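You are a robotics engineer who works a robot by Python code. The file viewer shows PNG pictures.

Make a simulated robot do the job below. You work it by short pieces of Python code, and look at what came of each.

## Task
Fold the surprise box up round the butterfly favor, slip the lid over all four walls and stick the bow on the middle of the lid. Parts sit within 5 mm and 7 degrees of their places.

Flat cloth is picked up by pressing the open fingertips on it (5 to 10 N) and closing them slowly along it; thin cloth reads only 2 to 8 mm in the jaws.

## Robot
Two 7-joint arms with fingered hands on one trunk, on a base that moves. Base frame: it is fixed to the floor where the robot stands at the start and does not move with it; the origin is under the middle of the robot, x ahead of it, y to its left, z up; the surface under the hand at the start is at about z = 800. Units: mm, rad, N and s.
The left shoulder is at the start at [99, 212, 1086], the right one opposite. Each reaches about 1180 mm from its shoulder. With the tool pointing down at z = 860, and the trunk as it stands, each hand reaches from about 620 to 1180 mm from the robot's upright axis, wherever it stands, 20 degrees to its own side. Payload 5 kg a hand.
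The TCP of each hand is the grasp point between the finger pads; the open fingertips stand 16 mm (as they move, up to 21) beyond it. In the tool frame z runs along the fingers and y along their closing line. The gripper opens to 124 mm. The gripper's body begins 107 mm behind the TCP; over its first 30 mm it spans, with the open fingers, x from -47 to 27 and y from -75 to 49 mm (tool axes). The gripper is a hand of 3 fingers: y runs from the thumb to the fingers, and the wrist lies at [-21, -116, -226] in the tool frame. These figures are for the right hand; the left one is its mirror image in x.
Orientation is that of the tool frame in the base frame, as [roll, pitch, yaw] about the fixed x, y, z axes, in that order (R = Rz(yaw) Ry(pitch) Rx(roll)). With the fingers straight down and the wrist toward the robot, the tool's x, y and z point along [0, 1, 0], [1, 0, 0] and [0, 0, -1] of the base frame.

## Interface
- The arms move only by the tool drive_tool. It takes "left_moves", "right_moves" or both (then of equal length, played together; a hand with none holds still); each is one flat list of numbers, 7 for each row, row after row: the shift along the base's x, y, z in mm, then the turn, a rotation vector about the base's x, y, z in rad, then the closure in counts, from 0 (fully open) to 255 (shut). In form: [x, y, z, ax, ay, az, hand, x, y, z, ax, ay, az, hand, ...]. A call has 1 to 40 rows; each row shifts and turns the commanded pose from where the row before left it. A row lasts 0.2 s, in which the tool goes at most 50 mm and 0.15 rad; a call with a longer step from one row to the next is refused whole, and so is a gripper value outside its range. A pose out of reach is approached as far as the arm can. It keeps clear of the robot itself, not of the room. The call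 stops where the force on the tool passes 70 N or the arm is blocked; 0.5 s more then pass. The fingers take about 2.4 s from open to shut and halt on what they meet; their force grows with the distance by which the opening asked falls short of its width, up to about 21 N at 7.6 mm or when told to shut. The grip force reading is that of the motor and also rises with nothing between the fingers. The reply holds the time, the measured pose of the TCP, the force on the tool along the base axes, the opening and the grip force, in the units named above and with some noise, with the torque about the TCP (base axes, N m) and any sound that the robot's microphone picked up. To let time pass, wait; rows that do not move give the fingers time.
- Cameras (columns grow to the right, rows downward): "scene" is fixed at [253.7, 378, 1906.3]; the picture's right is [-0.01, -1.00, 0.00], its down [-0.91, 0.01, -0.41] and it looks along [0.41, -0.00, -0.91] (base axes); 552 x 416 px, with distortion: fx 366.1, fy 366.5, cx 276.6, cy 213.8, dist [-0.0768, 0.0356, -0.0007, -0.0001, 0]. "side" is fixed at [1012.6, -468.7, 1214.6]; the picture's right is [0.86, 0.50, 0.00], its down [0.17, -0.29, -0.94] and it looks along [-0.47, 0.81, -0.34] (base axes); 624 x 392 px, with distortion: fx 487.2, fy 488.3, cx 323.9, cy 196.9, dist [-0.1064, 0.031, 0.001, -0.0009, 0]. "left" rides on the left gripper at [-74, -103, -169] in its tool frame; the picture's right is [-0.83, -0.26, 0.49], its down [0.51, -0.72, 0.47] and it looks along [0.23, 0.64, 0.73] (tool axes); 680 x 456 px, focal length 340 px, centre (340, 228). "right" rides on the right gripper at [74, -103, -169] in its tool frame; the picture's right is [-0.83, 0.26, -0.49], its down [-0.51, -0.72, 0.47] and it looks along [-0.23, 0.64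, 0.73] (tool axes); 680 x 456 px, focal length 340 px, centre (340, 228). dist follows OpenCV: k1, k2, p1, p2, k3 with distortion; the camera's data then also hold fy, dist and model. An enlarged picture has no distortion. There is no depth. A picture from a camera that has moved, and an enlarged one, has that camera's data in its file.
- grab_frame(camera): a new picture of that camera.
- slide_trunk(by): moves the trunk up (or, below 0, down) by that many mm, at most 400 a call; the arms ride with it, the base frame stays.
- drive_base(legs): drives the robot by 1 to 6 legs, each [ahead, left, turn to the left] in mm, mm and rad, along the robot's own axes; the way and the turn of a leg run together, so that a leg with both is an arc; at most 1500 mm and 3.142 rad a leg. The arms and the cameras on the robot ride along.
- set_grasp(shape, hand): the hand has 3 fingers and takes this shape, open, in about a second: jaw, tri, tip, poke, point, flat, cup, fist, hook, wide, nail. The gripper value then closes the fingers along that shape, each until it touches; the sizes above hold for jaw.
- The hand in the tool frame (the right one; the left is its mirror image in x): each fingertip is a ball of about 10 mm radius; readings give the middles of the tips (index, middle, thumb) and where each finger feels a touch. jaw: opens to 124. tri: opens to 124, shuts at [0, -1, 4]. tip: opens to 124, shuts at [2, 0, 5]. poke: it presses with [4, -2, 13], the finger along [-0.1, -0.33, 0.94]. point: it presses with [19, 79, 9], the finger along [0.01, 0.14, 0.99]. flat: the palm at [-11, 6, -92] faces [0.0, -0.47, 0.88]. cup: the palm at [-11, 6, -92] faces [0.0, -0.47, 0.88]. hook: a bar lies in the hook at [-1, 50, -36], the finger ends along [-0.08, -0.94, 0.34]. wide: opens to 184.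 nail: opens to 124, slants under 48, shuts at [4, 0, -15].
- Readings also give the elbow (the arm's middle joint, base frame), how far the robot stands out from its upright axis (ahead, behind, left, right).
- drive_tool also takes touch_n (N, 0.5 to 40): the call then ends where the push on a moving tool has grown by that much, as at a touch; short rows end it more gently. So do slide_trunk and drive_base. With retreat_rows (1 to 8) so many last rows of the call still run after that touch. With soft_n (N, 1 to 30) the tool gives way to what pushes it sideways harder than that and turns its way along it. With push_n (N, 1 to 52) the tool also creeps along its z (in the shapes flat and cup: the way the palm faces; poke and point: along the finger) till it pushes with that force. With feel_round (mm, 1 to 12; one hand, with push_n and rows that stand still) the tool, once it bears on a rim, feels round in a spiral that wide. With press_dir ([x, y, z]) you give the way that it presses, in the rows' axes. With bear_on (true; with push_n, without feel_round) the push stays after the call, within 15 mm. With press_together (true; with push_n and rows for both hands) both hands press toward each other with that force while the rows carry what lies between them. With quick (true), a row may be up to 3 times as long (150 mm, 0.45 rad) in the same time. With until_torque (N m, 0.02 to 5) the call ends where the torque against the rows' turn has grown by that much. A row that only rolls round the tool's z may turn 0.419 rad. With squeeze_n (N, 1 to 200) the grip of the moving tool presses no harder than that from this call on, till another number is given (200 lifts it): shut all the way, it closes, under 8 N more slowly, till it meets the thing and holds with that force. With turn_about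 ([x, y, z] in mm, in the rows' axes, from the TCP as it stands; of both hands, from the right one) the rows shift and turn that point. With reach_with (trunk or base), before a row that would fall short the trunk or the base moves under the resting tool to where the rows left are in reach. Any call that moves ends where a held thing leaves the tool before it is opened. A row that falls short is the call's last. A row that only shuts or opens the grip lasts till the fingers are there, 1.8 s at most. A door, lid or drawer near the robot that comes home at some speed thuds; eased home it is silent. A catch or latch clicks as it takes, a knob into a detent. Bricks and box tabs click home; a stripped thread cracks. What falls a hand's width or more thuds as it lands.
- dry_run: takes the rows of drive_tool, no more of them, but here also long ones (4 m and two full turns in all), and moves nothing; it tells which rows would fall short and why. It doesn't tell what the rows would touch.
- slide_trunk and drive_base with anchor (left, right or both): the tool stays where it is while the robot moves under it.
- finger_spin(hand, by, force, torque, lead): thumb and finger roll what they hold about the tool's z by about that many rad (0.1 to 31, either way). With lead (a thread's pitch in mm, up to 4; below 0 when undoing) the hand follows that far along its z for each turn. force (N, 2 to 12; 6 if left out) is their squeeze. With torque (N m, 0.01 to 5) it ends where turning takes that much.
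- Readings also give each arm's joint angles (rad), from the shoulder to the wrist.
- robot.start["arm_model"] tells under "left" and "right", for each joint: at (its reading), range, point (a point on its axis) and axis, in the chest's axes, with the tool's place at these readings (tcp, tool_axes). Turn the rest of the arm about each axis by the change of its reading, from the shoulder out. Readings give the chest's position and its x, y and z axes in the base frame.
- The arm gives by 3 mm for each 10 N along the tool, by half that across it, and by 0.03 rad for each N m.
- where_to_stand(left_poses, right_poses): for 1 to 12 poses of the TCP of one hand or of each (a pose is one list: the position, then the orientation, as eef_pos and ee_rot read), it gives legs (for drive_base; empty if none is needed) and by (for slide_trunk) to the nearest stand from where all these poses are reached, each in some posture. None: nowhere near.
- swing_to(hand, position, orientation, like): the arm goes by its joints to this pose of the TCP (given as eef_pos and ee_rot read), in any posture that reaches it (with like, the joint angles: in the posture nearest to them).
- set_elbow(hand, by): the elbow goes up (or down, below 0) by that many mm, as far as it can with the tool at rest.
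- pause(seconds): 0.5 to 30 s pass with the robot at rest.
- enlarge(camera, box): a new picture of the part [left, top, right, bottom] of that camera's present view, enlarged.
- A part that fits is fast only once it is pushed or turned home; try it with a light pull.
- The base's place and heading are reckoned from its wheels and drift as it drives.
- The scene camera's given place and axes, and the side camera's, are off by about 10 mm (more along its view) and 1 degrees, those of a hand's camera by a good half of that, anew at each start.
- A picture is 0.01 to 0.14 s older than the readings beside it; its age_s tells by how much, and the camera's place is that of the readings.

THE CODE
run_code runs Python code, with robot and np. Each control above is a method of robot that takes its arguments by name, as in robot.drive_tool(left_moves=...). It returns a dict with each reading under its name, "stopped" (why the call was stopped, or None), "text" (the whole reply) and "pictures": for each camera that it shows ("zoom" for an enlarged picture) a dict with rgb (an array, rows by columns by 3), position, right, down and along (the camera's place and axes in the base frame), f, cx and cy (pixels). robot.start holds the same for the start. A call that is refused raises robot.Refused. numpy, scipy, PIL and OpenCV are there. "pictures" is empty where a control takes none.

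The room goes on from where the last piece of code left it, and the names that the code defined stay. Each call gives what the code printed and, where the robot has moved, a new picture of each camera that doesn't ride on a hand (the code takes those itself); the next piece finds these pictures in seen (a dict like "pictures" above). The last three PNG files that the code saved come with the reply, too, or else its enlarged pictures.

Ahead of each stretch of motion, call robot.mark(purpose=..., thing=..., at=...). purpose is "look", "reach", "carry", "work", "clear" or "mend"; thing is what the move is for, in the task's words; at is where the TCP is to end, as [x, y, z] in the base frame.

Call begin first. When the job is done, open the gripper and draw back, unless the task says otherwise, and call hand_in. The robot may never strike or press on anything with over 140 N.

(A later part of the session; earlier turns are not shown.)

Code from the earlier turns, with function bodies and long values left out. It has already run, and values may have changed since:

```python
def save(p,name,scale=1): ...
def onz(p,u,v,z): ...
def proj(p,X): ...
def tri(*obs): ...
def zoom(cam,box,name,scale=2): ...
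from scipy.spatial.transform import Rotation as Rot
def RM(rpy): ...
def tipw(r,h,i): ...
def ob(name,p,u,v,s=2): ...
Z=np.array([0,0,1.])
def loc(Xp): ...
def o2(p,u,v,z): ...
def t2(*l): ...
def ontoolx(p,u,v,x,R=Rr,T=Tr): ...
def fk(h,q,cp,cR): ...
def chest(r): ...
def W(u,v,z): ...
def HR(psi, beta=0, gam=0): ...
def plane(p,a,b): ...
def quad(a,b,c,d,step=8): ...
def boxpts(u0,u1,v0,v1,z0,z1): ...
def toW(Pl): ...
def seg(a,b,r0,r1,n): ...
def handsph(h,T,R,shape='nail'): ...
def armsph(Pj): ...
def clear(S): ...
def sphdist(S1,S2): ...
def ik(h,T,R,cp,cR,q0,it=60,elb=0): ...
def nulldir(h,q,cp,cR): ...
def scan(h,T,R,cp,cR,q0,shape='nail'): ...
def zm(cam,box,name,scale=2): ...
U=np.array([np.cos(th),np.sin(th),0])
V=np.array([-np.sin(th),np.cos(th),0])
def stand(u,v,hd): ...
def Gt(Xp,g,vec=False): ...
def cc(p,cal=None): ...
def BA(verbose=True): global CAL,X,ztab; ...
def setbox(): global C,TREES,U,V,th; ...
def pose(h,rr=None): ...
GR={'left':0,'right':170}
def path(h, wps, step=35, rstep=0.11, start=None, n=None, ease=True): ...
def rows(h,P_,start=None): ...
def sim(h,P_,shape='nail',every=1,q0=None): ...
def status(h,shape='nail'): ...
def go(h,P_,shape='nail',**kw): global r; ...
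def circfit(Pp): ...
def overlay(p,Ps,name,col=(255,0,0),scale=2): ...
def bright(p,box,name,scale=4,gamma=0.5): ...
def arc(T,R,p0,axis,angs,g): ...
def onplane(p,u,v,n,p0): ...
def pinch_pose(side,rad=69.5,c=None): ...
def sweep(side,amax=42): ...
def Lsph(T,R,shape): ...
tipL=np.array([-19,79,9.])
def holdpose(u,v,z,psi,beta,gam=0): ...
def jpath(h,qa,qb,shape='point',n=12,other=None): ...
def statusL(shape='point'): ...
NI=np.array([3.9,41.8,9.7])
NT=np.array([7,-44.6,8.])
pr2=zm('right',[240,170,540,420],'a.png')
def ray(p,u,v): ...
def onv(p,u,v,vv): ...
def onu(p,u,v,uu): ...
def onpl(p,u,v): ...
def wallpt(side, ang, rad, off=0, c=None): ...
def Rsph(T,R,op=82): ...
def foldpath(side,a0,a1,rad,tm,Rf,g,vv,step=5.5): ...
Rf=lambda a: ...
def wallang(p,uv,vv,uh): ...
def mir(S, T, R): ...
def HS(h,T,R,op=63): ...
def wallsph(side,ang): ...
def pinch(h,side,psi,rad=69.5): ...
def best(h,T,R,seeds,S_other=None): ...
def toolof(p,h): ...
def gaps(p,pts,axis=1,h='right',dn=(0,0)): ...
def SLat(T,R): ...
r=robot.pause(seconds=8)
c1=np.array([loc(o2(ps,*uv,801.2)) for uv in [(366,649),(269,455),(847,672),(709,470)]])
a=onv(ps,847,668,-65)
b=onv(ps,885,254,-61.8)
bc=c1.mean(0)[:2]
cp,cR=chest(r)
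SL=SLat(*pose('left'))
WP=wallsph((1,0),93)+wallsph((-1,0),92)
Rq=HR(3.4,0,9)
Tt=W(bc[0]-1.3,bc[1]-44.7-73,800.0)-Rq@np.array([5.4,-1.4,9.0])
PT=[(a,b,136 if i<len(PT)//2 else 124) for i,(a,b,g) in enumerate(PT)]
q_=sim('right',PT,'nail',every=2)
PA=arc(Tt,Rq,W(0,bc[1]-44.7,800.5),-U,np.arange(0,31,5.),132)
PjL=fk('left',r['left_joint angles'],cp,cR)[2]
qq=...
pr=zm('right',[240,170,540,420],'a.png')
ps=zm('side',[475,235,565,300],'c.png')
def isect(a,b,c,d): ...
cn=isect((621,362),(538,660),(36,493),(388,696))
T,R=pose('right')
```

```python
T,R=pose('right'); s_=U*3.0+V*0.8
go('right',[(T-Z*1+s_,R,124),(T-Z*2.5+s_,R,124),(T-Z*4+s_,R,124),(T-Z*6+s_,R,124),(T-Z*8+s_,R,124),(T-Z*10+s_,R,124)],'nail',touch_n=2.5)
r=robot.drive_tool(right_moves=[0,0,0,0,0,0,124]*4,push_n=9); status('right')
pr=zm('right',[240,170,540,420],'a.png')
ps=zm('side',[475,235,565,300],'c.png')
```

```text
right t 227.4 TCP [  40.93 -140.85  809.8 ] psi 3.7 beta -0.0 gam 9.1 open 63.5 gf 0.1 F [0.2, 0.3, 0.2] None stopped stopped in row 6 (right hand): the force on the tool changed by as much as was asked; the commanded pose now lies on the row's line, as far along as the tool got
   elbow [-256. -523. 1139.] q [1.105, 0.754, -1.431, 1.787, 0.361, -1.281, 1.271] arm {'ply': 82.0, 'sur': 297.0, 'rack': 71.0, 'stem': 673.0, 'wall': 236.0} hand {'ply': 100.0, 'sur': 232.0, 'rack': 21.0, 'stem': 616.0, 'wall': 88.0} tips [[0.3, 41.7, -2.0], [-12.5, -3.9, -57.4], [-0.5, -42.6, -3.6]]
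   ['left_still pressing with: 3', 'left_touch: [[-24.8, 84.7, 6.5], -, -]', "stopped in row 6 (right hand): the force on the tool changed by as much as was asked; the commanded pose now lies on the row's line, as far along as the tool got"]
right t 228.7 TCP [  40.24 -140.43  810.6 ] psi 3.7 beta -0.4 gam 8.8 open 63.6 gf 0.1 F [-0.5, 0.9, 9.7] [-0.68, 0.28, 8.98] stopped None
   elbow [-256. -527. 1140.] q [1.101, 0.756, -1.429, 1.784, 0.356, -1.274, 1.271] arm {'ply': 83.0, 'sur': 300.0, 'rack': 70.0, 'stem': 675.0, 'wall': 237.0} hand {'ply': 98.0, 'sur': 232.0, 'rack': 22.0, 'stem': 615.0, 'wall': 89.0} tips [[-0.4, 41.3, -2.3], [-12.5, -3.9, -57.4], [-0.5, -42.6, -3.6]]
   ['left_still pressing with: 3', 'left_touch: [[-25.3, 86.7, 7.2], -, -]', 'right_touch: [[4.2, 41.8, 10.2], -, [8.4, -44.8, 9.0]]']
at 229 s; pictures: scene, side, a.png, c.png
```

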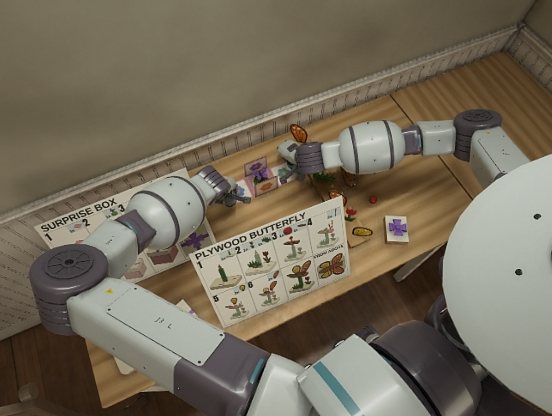

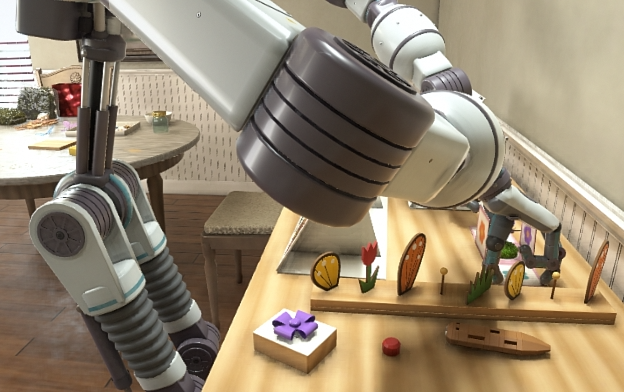

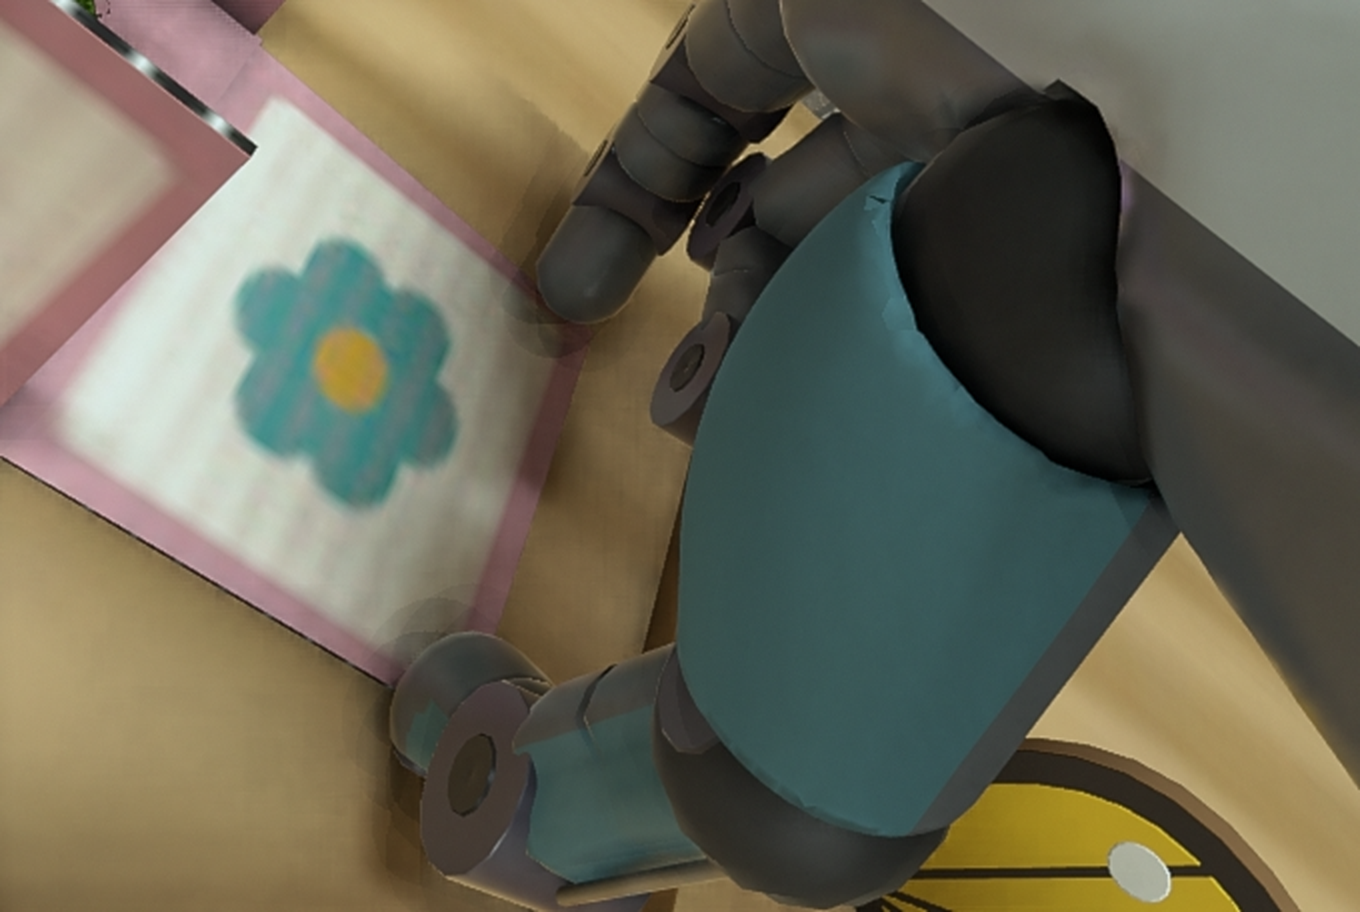

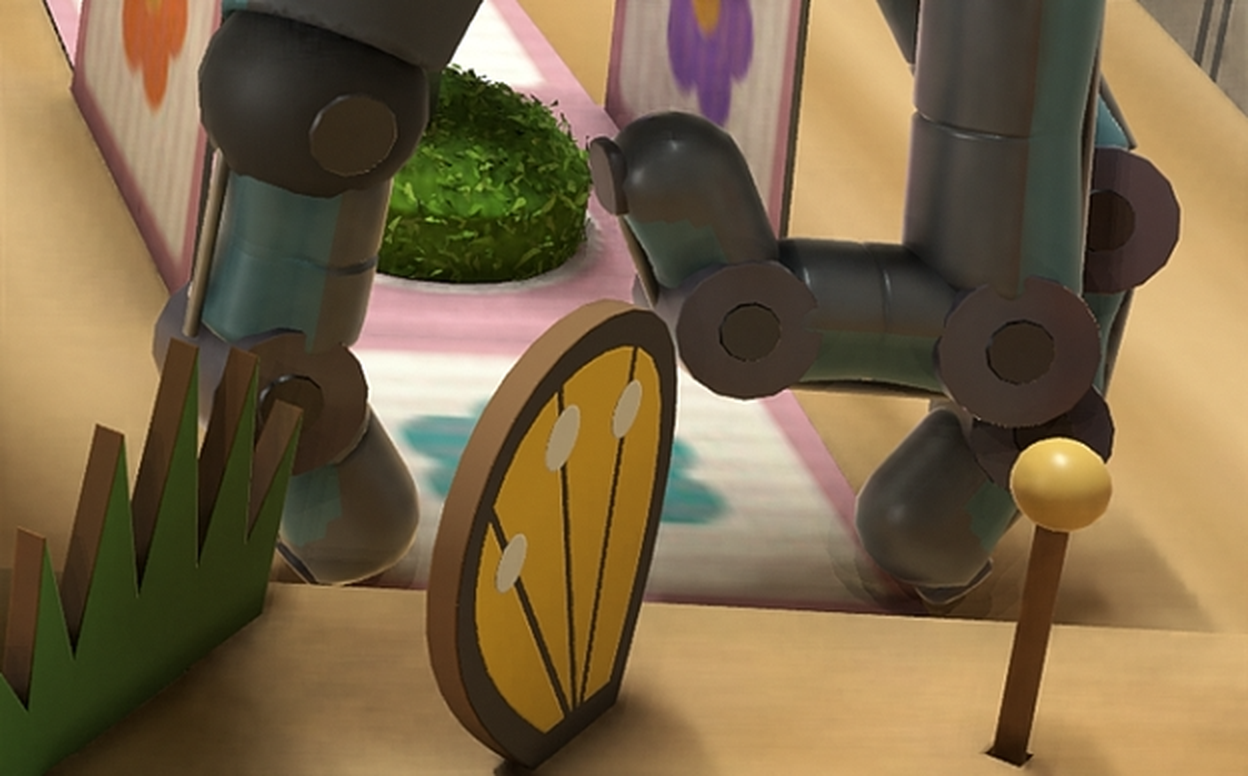

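```python
ci=isect((260,44),(537,279),(589,345),(497,636)); cn=isect((589,345),(497,636),(0,455),(391,683)); print(ci,cn)
gaps(pr,[ci,(260,44),cn,(0,455)],axis=0); print(r['right_moment'],np.array(r['right_moment'])@V)
ps=zm('side',[535,272,565,292],'c.png'); pr1=zm('right',[310,215,390,285],'b.png'); pz=zm('scene',[272,150,312,180],'a.png')
```

```text
(np.float64(594.45554501257), np.float64(327.7438739276316)) (np.float64(467.95408772828125), np.float64(727.8734833811973))
card z 803.2 index gap 1.91 thumb gap 2.26 nail heights -0.8 0.0 from outer edge 13.0 edge yaw 0.3
[0.09, -0.07, 0.02] -0.10075157670814053
at 229 s; pictures: c.png, b.png, a.png
```

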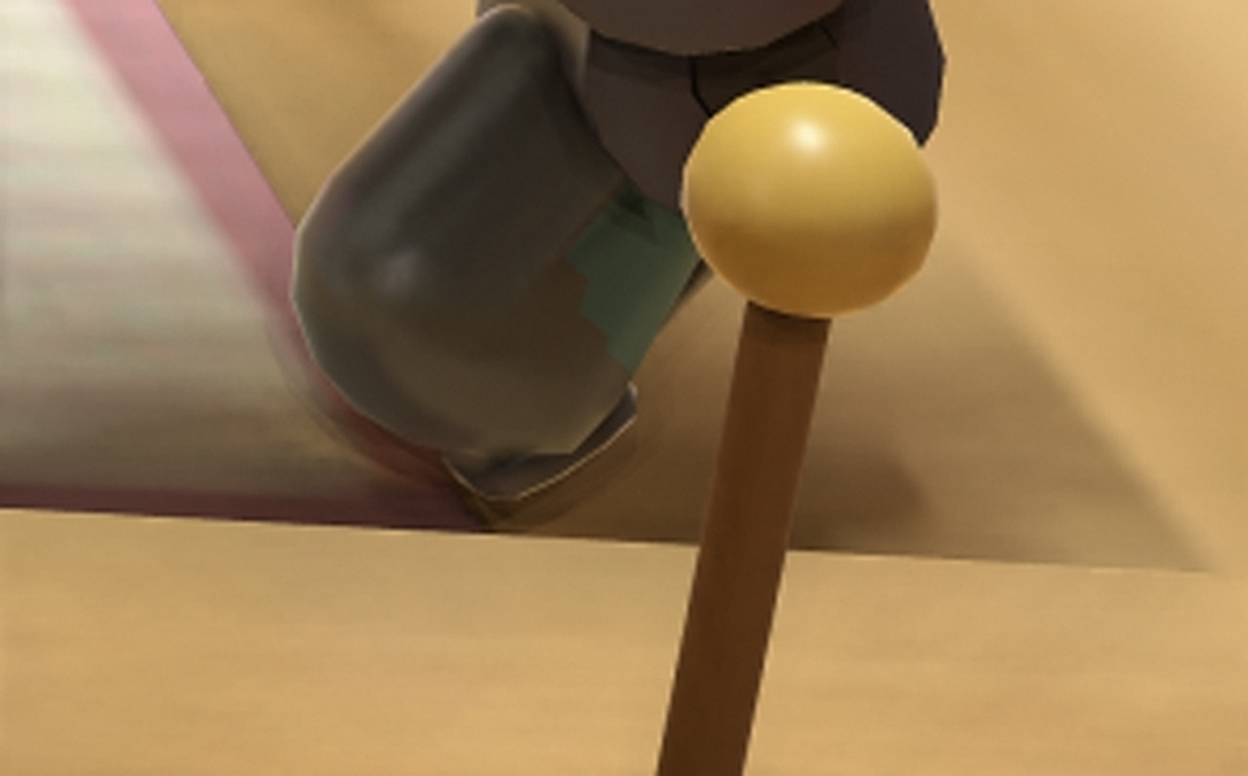

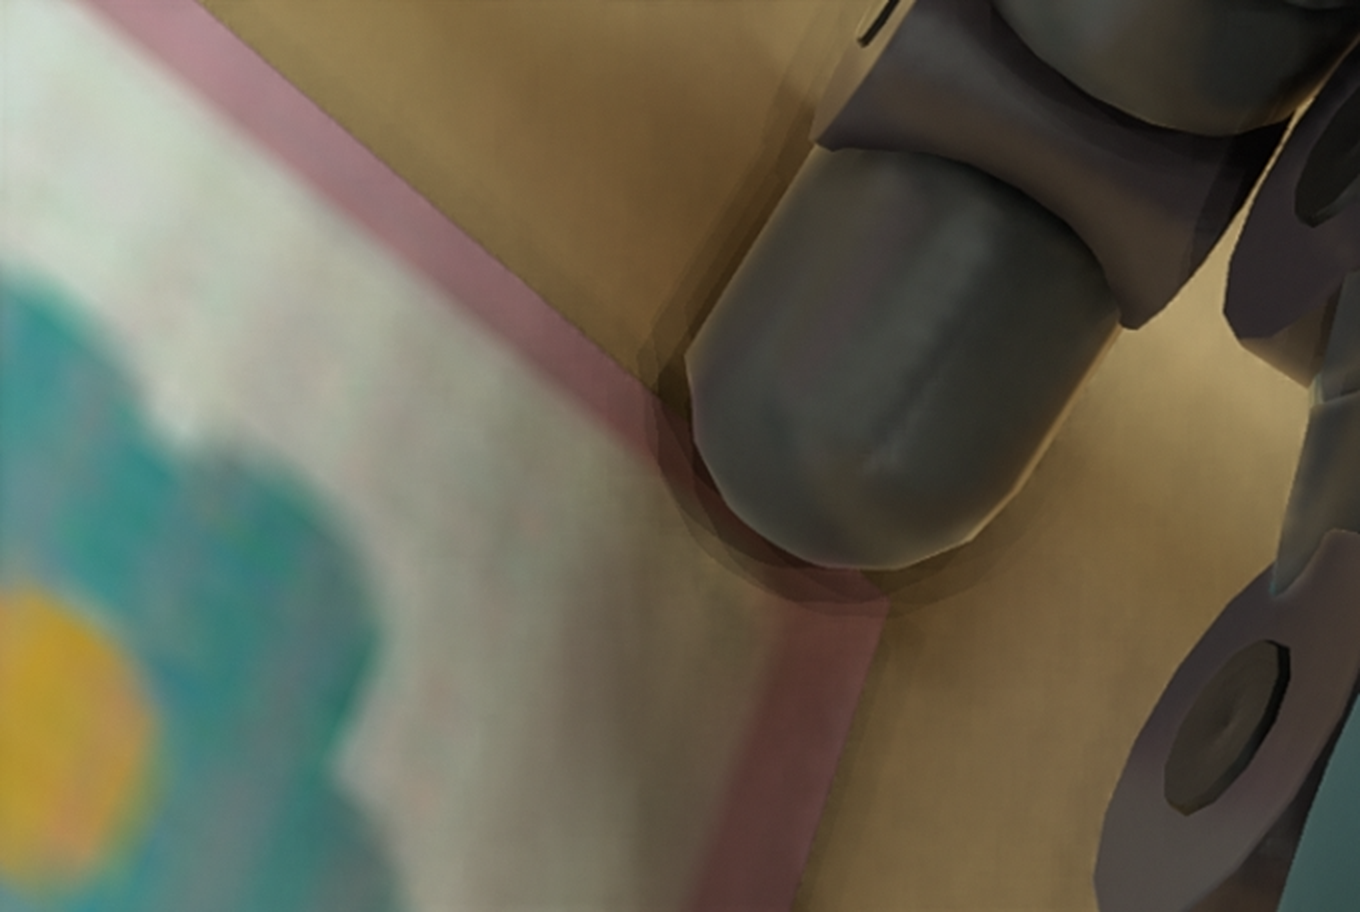

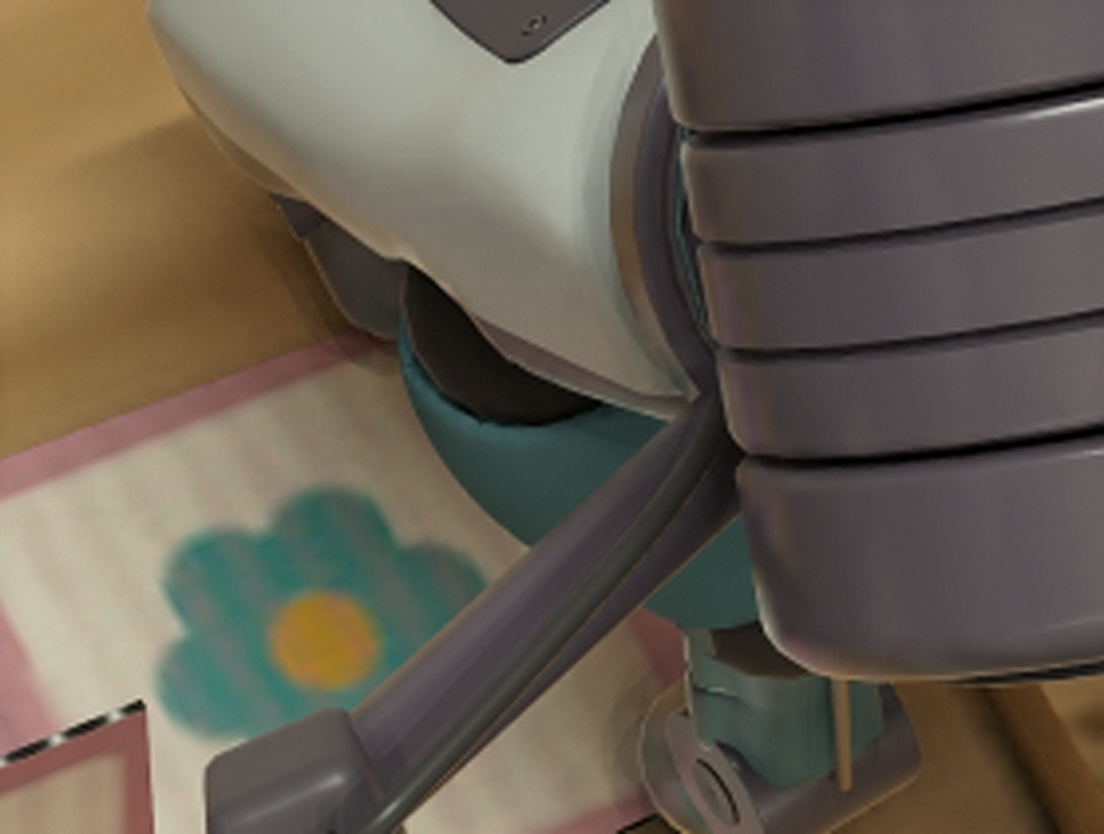

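```python
r=robot.drive_tool(right_moves=[0,0,0,0,0,0,132]*5,squeeze_n=6); GR['right']=132; status('right')
Fz=r['right_mean force'][2]
if r['right_gripper_force']>4 and r['right_gripper_width']>61:
    T,R=pose('right'); Tg,Rg=T.copy(),R.copy(); h0=W(38.6,-64.2,800.3); axt=Rot.from_rotvec(Z*np.radians(-0.4)).apply(-U)
    PA=arc(T,R,h0,axt,[1,2.5,4,6,8,10,12,14,16,18,20,22,24,26,27.5,28.5],132)
    robot.mark(purpose='work',thing='surprise box wall',at=[float(x) for x in PA[-1][0]])
    r=robot.drive_tool(right_moves=[0,0,Fz/4,0,0,0,132]*2+[0,0,0,0,0,0,132]+rows('right',PA)); status('right'); print(r['left_wrist_force'])
ps=zm('side',[460,195,570,295],'c.png'); pl=zm('left',[280,0,560,190],'a.png'); pr=zm('right',[140,120,540,420],'b.png')
```

```text
right t 230.4 TCP [  41.92 -140.85  809.  ] psi 3.6 beta -0.1 gam 9.0 open 62.3 gf 6.8 F [-0.3, 2.0, 5.9] [0.09, 0.47, 7.53] stopped None
   elbow [-256. -527. 1140.] q [1.101, 0.754, -1.429, 1.782, 0.36, -1.276, 1.271] arm {'ply': 83.0, 'sur': 298.0, 'rack': 69.0, 'stem': 674.0, 'wall': 236.0} hand {'ply': 100.0, 'sur': 231.0, 'rack': 21.0, 'stem': 616.0, 'wall': 87.0} tips [[1.2, 41.6, -3.2], [-13.8, -4.0, -69.9], [-0.4, -40.8, -3.7]]
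   ['left_still pressing with: 3', 'left_touch: [[-26.1, 84.6, 7.1], -, -]', 'right_touch: [[2.1, 41.9, 8.6], -, [0.3, -41.0, 7.9]]']
right t 234.7 TCP [  40.56 -128.51  843.6 ] psi 2.6 beta 1.8 gam 37.4 open 62.3 gf 6.0 F [-0.3, -0.1, 0.3] None stopped None
   elbow [-199. -424. 1148.] q [1.225, 0.534, -1.566, 1.676, 0.305, -1.747, 1.084] arm {'ply': 57.0, 'sur': 182.0, 'rack': 87.0, 'stem': 559.0, 'wall': 236.0} hand {'ply': 94.0, 'sur': 154.0, 'rack': 46.0, 'stem': 544.0, 'wall': 88.0} tips [[0.9, 40.7, -3.8], [-12.9, -2.9, -71.0], [0.7, -41.5, -4.2]]
   ['left_still pressing with: 3', 'left_touch: [[-26.0, 86.0, 6.7], -, -]', 'right_touch: [[-0.3, 42.0, 8.3], -, [-4.1, -41.2, 9.0]]']
[-0.3, 0.0, 2.6]
at 235 s; pictures: scene, side, c.png, a.png, b.png
```

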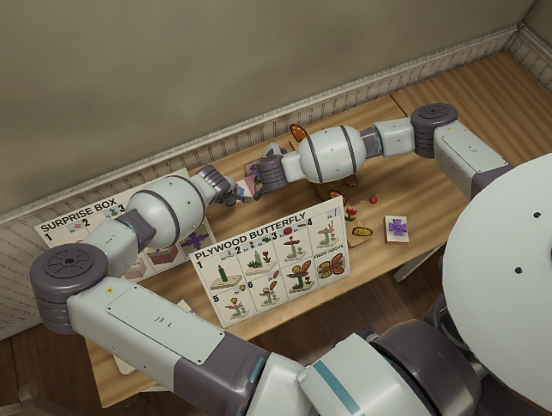

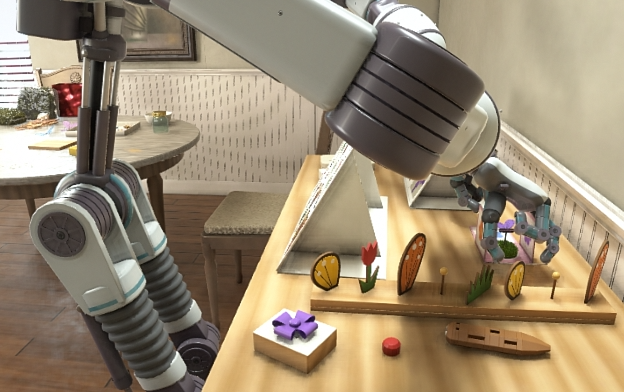

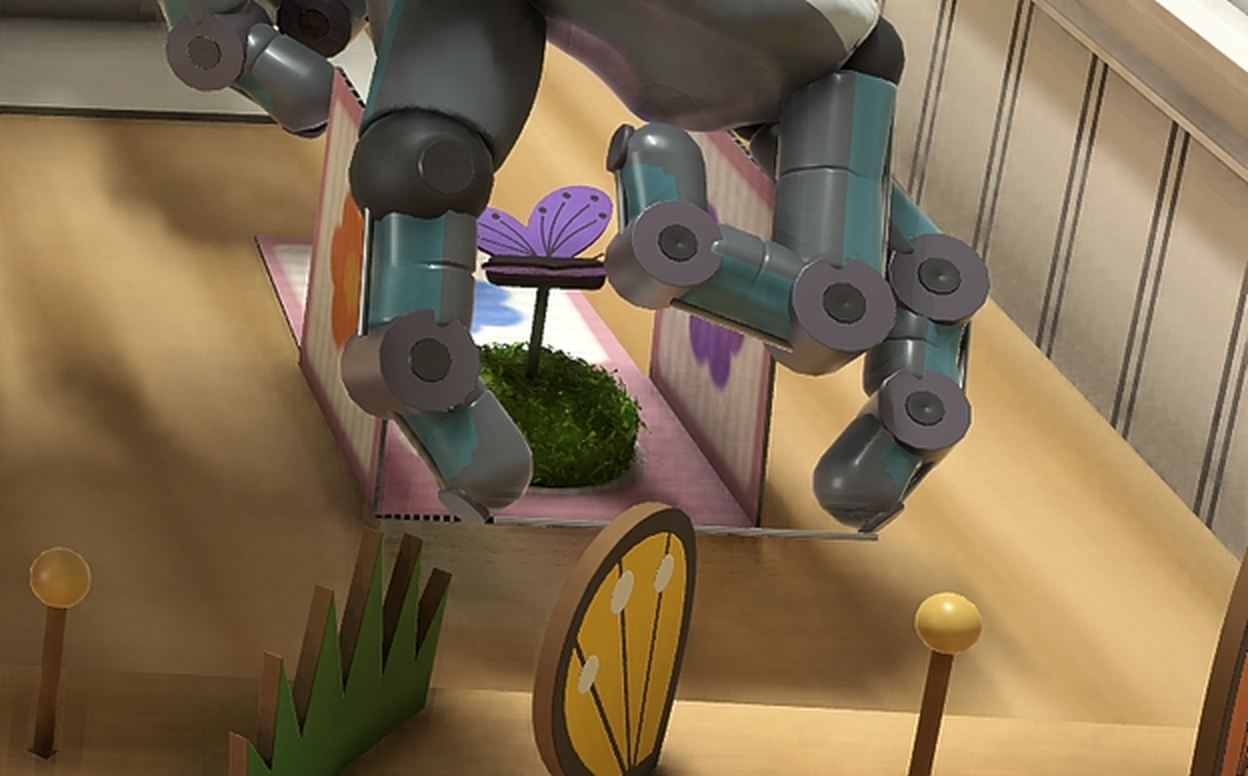

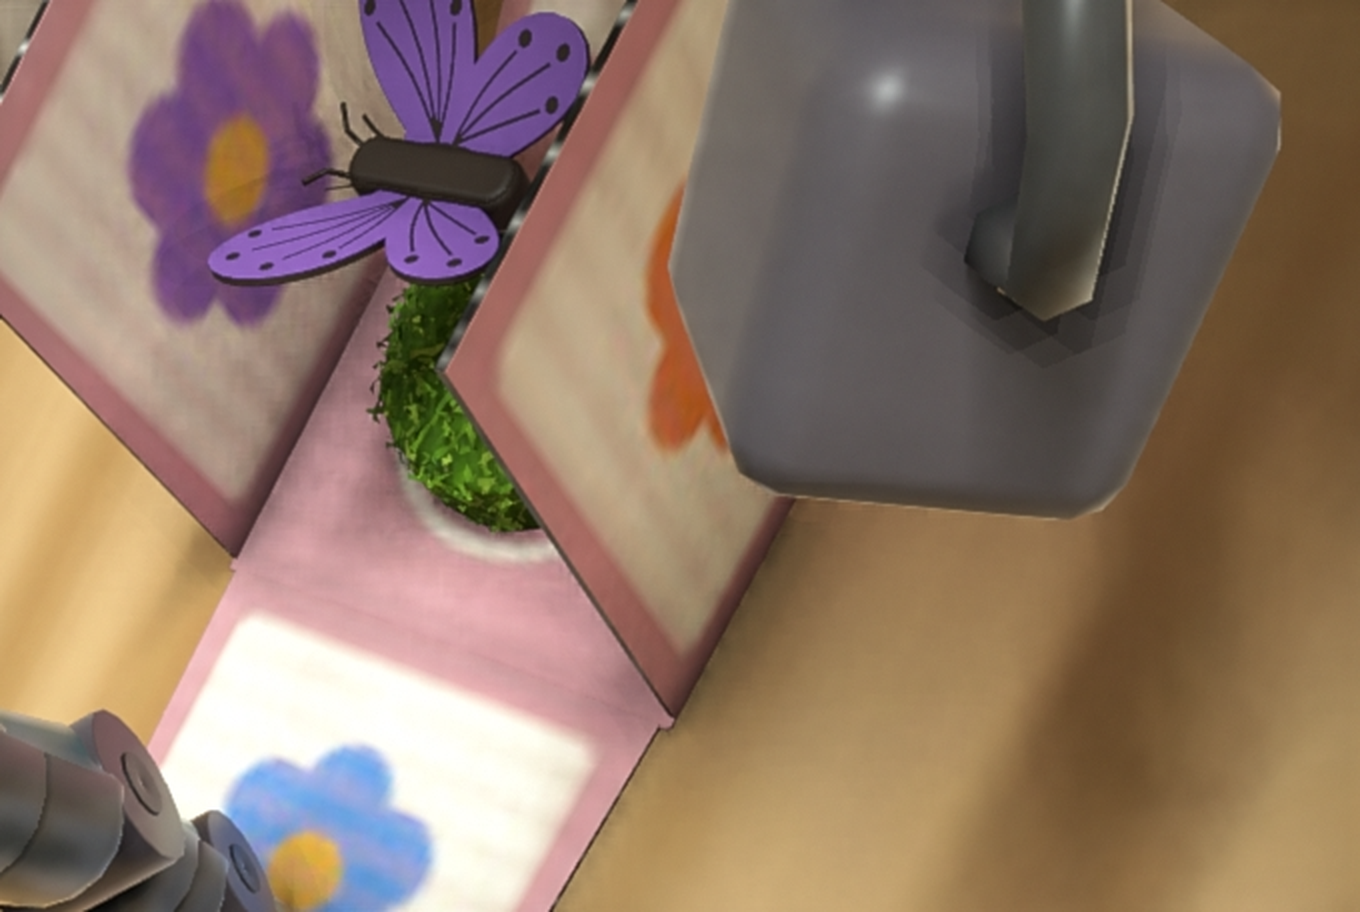

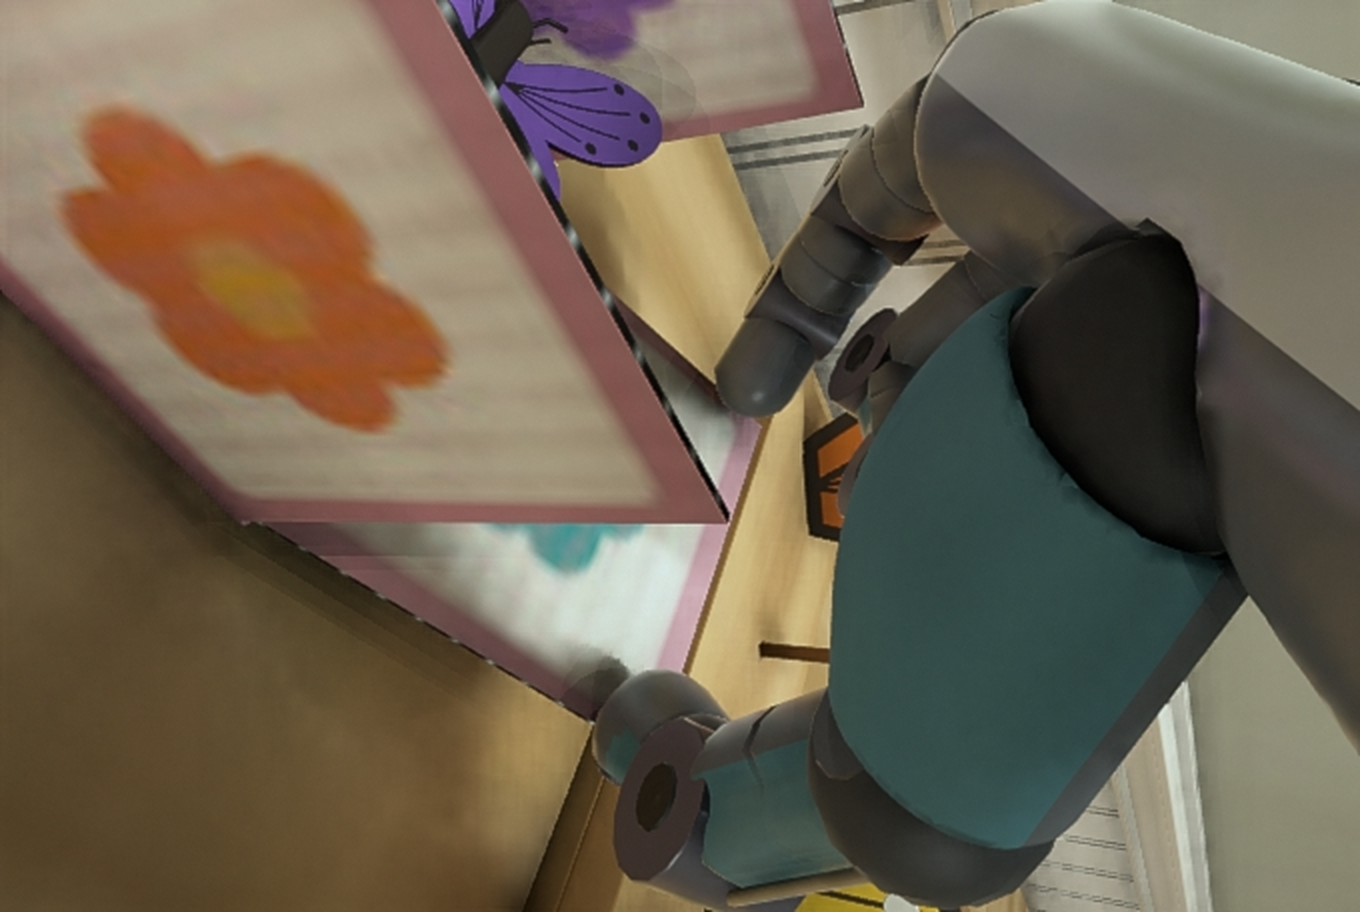

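```python
print('purple near foot',onv(ps,757,527,-65.5),'orange near foot',onv(ps,376,510,-64.8),'far feet',loc(o2(ps,301,361,801.2)),loc(o2(ps,651,376,801.2)),'blue corner',loc(o2(ps,256,237,801.2)))
print('teal corners',onv(ps,876,537,-140.5),onv(ps,378,516,-140.5))
T,R=pose('right'); print('index nail',loc(T+R@np.array([0,42,8.3])),'thumb nail',loc(T+R@np.array([-4.1,-41.2,9])))
```

```text
purple near foot [ 82.78 -65.5  803.28] orange near foot [ -6.64 -64.8  803.24] far feet [ -5.79  24.82 801.2 ] [ 84.31  23.86 801.2 ] blue corner [ -1.08 109.13 801.2 ]
teal corners [  78.83 -140.5   839.78] [ -27.36 -140.5   839.84]
index nail [  82.52 -131.62  835.73] thumb nail [  -0.32 -139.13  840.21]
at 235 s; pictures: none, as the robot has not moved
```

```python
PA=arc(Tg,Rg,h0,axt,[28.5,30,31],132); PA=[(a+V*k+Z*k*0.6,b,g) for (a,b,g),k in zip(PA,(0,0.8,1.4))]
r=robot.drive_tool(right_moves=rows('right',PA[1:],start=PA[0][:2])); status('right')
ps0=zm('side',[460,195,570,295],'a.png')
if r['stopped'] is None:
    r=robot.pause(seconds=7)
    r=robot.drive_tool(right_moves=[0,0,0,0,0,0,64]); GR['right']=64; status('right')
ps=zm('side',[460,195,570,295],'c.png'); pr=zm('right',[140,120,540,420],'b.png')
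```

```text
right t 235.5 TCP [  41.09 -126.12  848.  ] psi 3.0 beta 1.9 gam 40.1 open 62.3 gf 5.9 F [0.3, 0.5, 0.2] None stopped None
   elbow [-196. -417. 1147.] q [1.234, 0.511, -1.58, 1.66, 0.298, -1.778, 1.063] arm {'ply': 55.0, 'sur': 172.0, 'rack': 89.0, 'stem': 548.0, 'wall': 236.0} hand {'ply': 94.0, 'sur': 148.0, 'rack': 49.0, 'stem': 537.0, 'wall': 88.0} tips [[0.9, 40.7, -3.8], [-12.9, -2.9, -71.0], [0.7, -41.5, -4.2]]
   ['left_still pressing with: 3', 'left_touch: [[-25.4, 85.0, 6.5], -, -]', 'right_touch: [[1.4, 40.4, 8.1], -, [-3.8, -41.3, 8.9]]']
right t 244.2 TCP [  40.94 -125.94  848.1 ] psi 3.2 beta 1.9 gam 39.8 open 90.4 gf 0.0 F [-0.1, -0.2, 0.4] [-0.04, -0.11, -0.14] stopped None
   elbow [-196. -417. 1147.] q [1.234, 0.513, -1.58, 1.662, 0.3, -1.777, 1.061] arm {'ply': 56.0, 'sur': 172.0, 'rack': 89.0, 'stem': 548.0, 'wall': 236.0} hand {'ply': 93.0, 'sur': 149.0, 'rack': 49.0, 'stem': 538.0, 'wall': 88.0} tips [[-0.1, 56.1, 4.7], [-12.8, -4.8, -57.2], [0.1, -58.2, 2.9]]
   ['left_still pressing with: 3', 'left_touch: [[-26.3, 85.6, 6.5], -, -]']
at 244 s; pictures: scene, side, a.png, c.png, b.png
```

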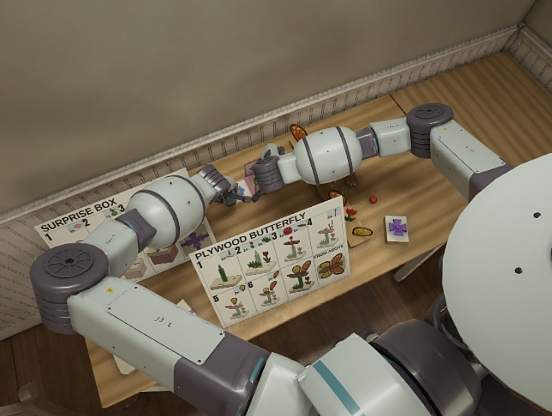

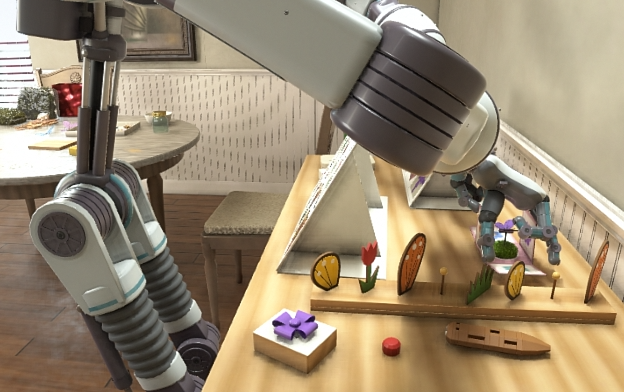

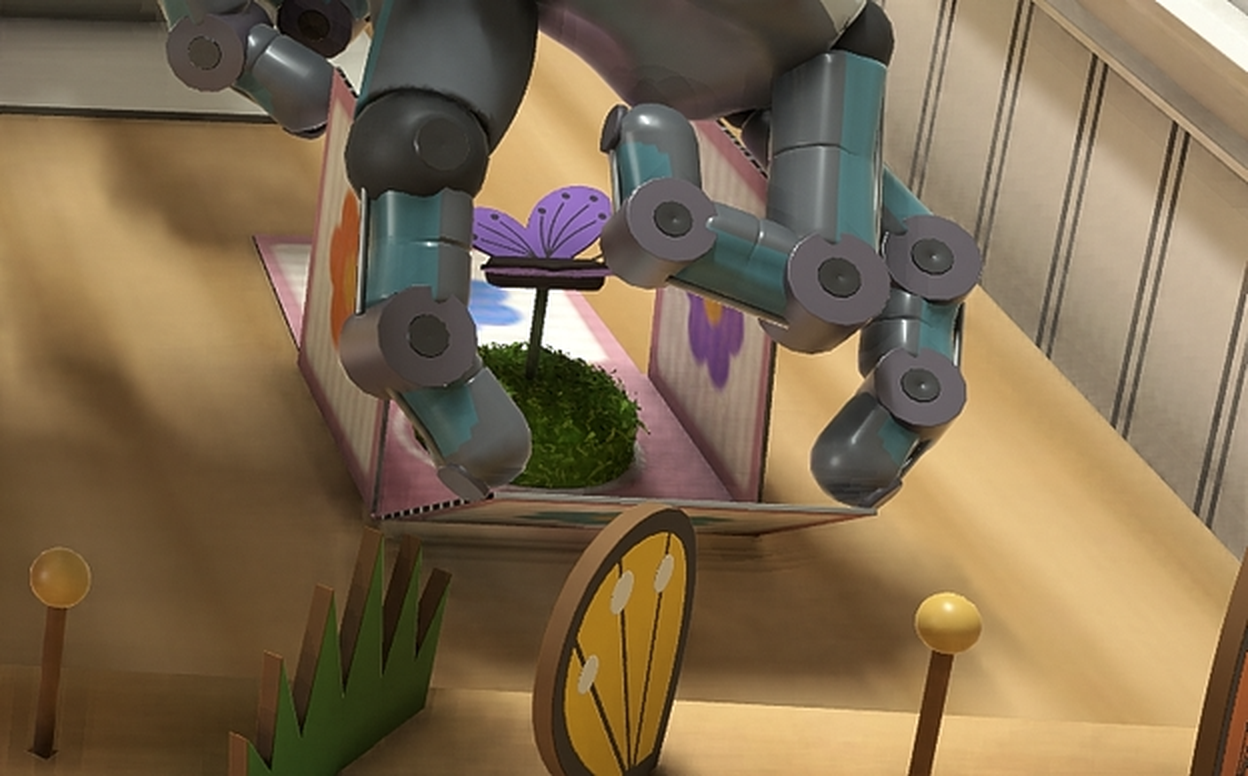

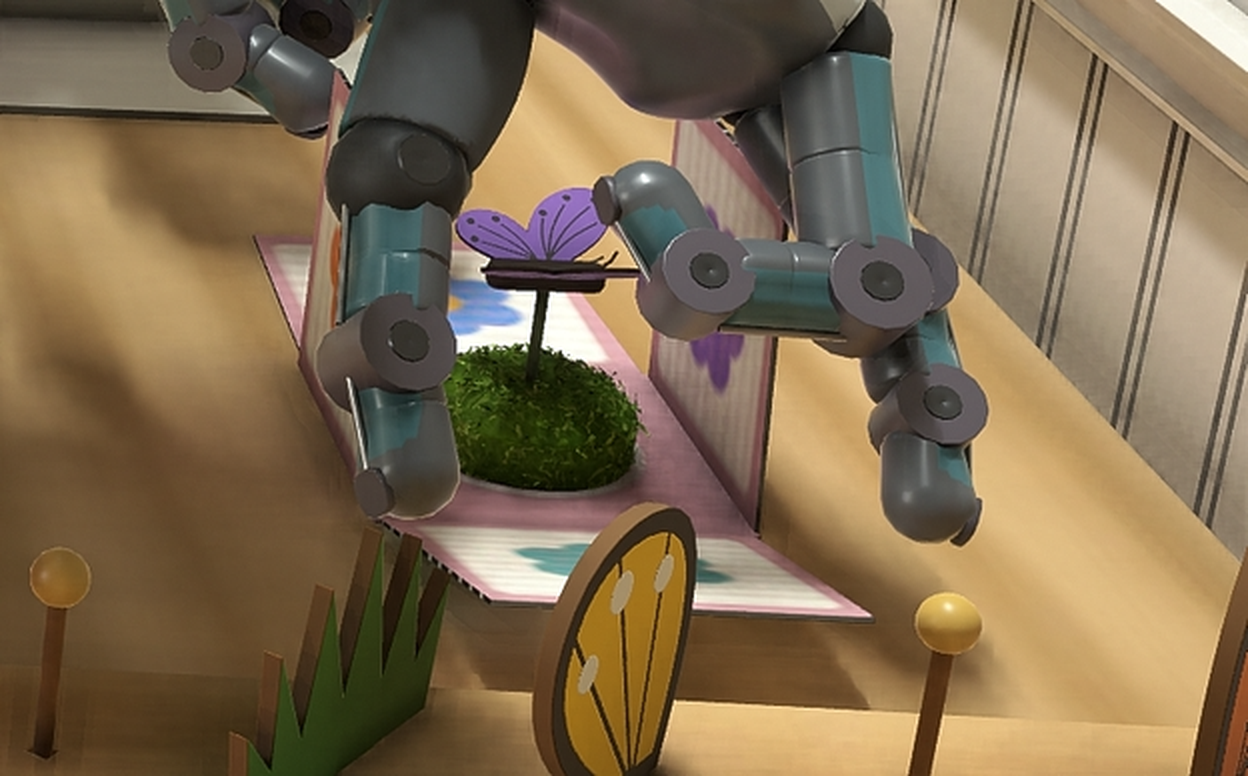

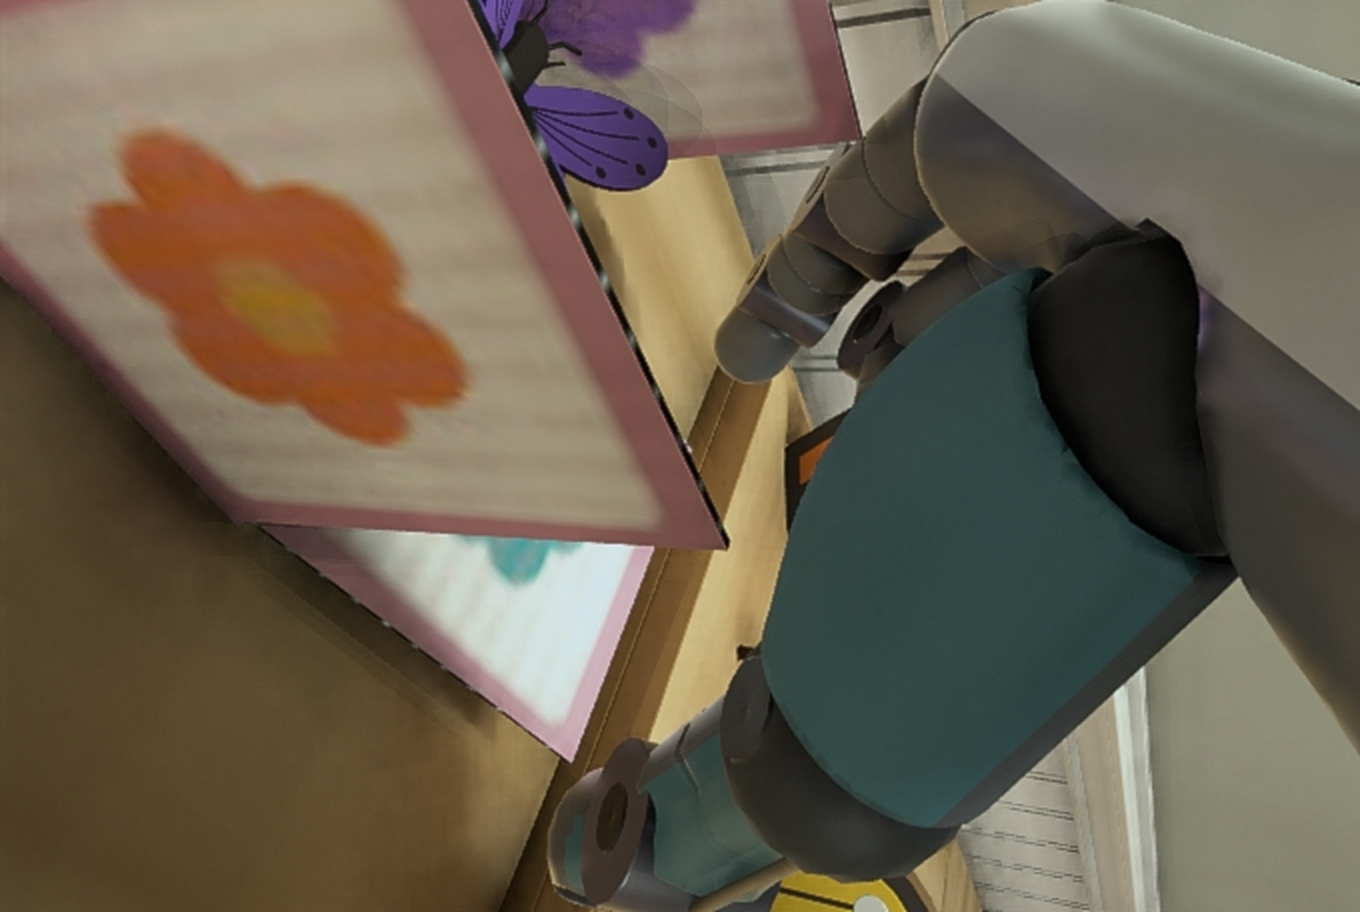

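```python
print(bc,GR,NI,NT,tipL,U,V)
ps=zm('side',[460,195,570,295],'a.png')
pl=zm('left',[280,0,560,190],'b.png')
pr=robot.grab_frame(camera='right')['pictures']['right']; pr['cam']='right'; save(pr,'c.png',2)
```

```text
[ 38.65 -20.71] {'left': 0, 'right': 64} [ 3.9 41.8  9.7] [  7.  -44.6   8. ] [-19.  79.   9.] [0.91 0.41 0.  ] [-0.41  0.91  0.  ]
at 244 s; pictures: a.png, b.png, c.png
```

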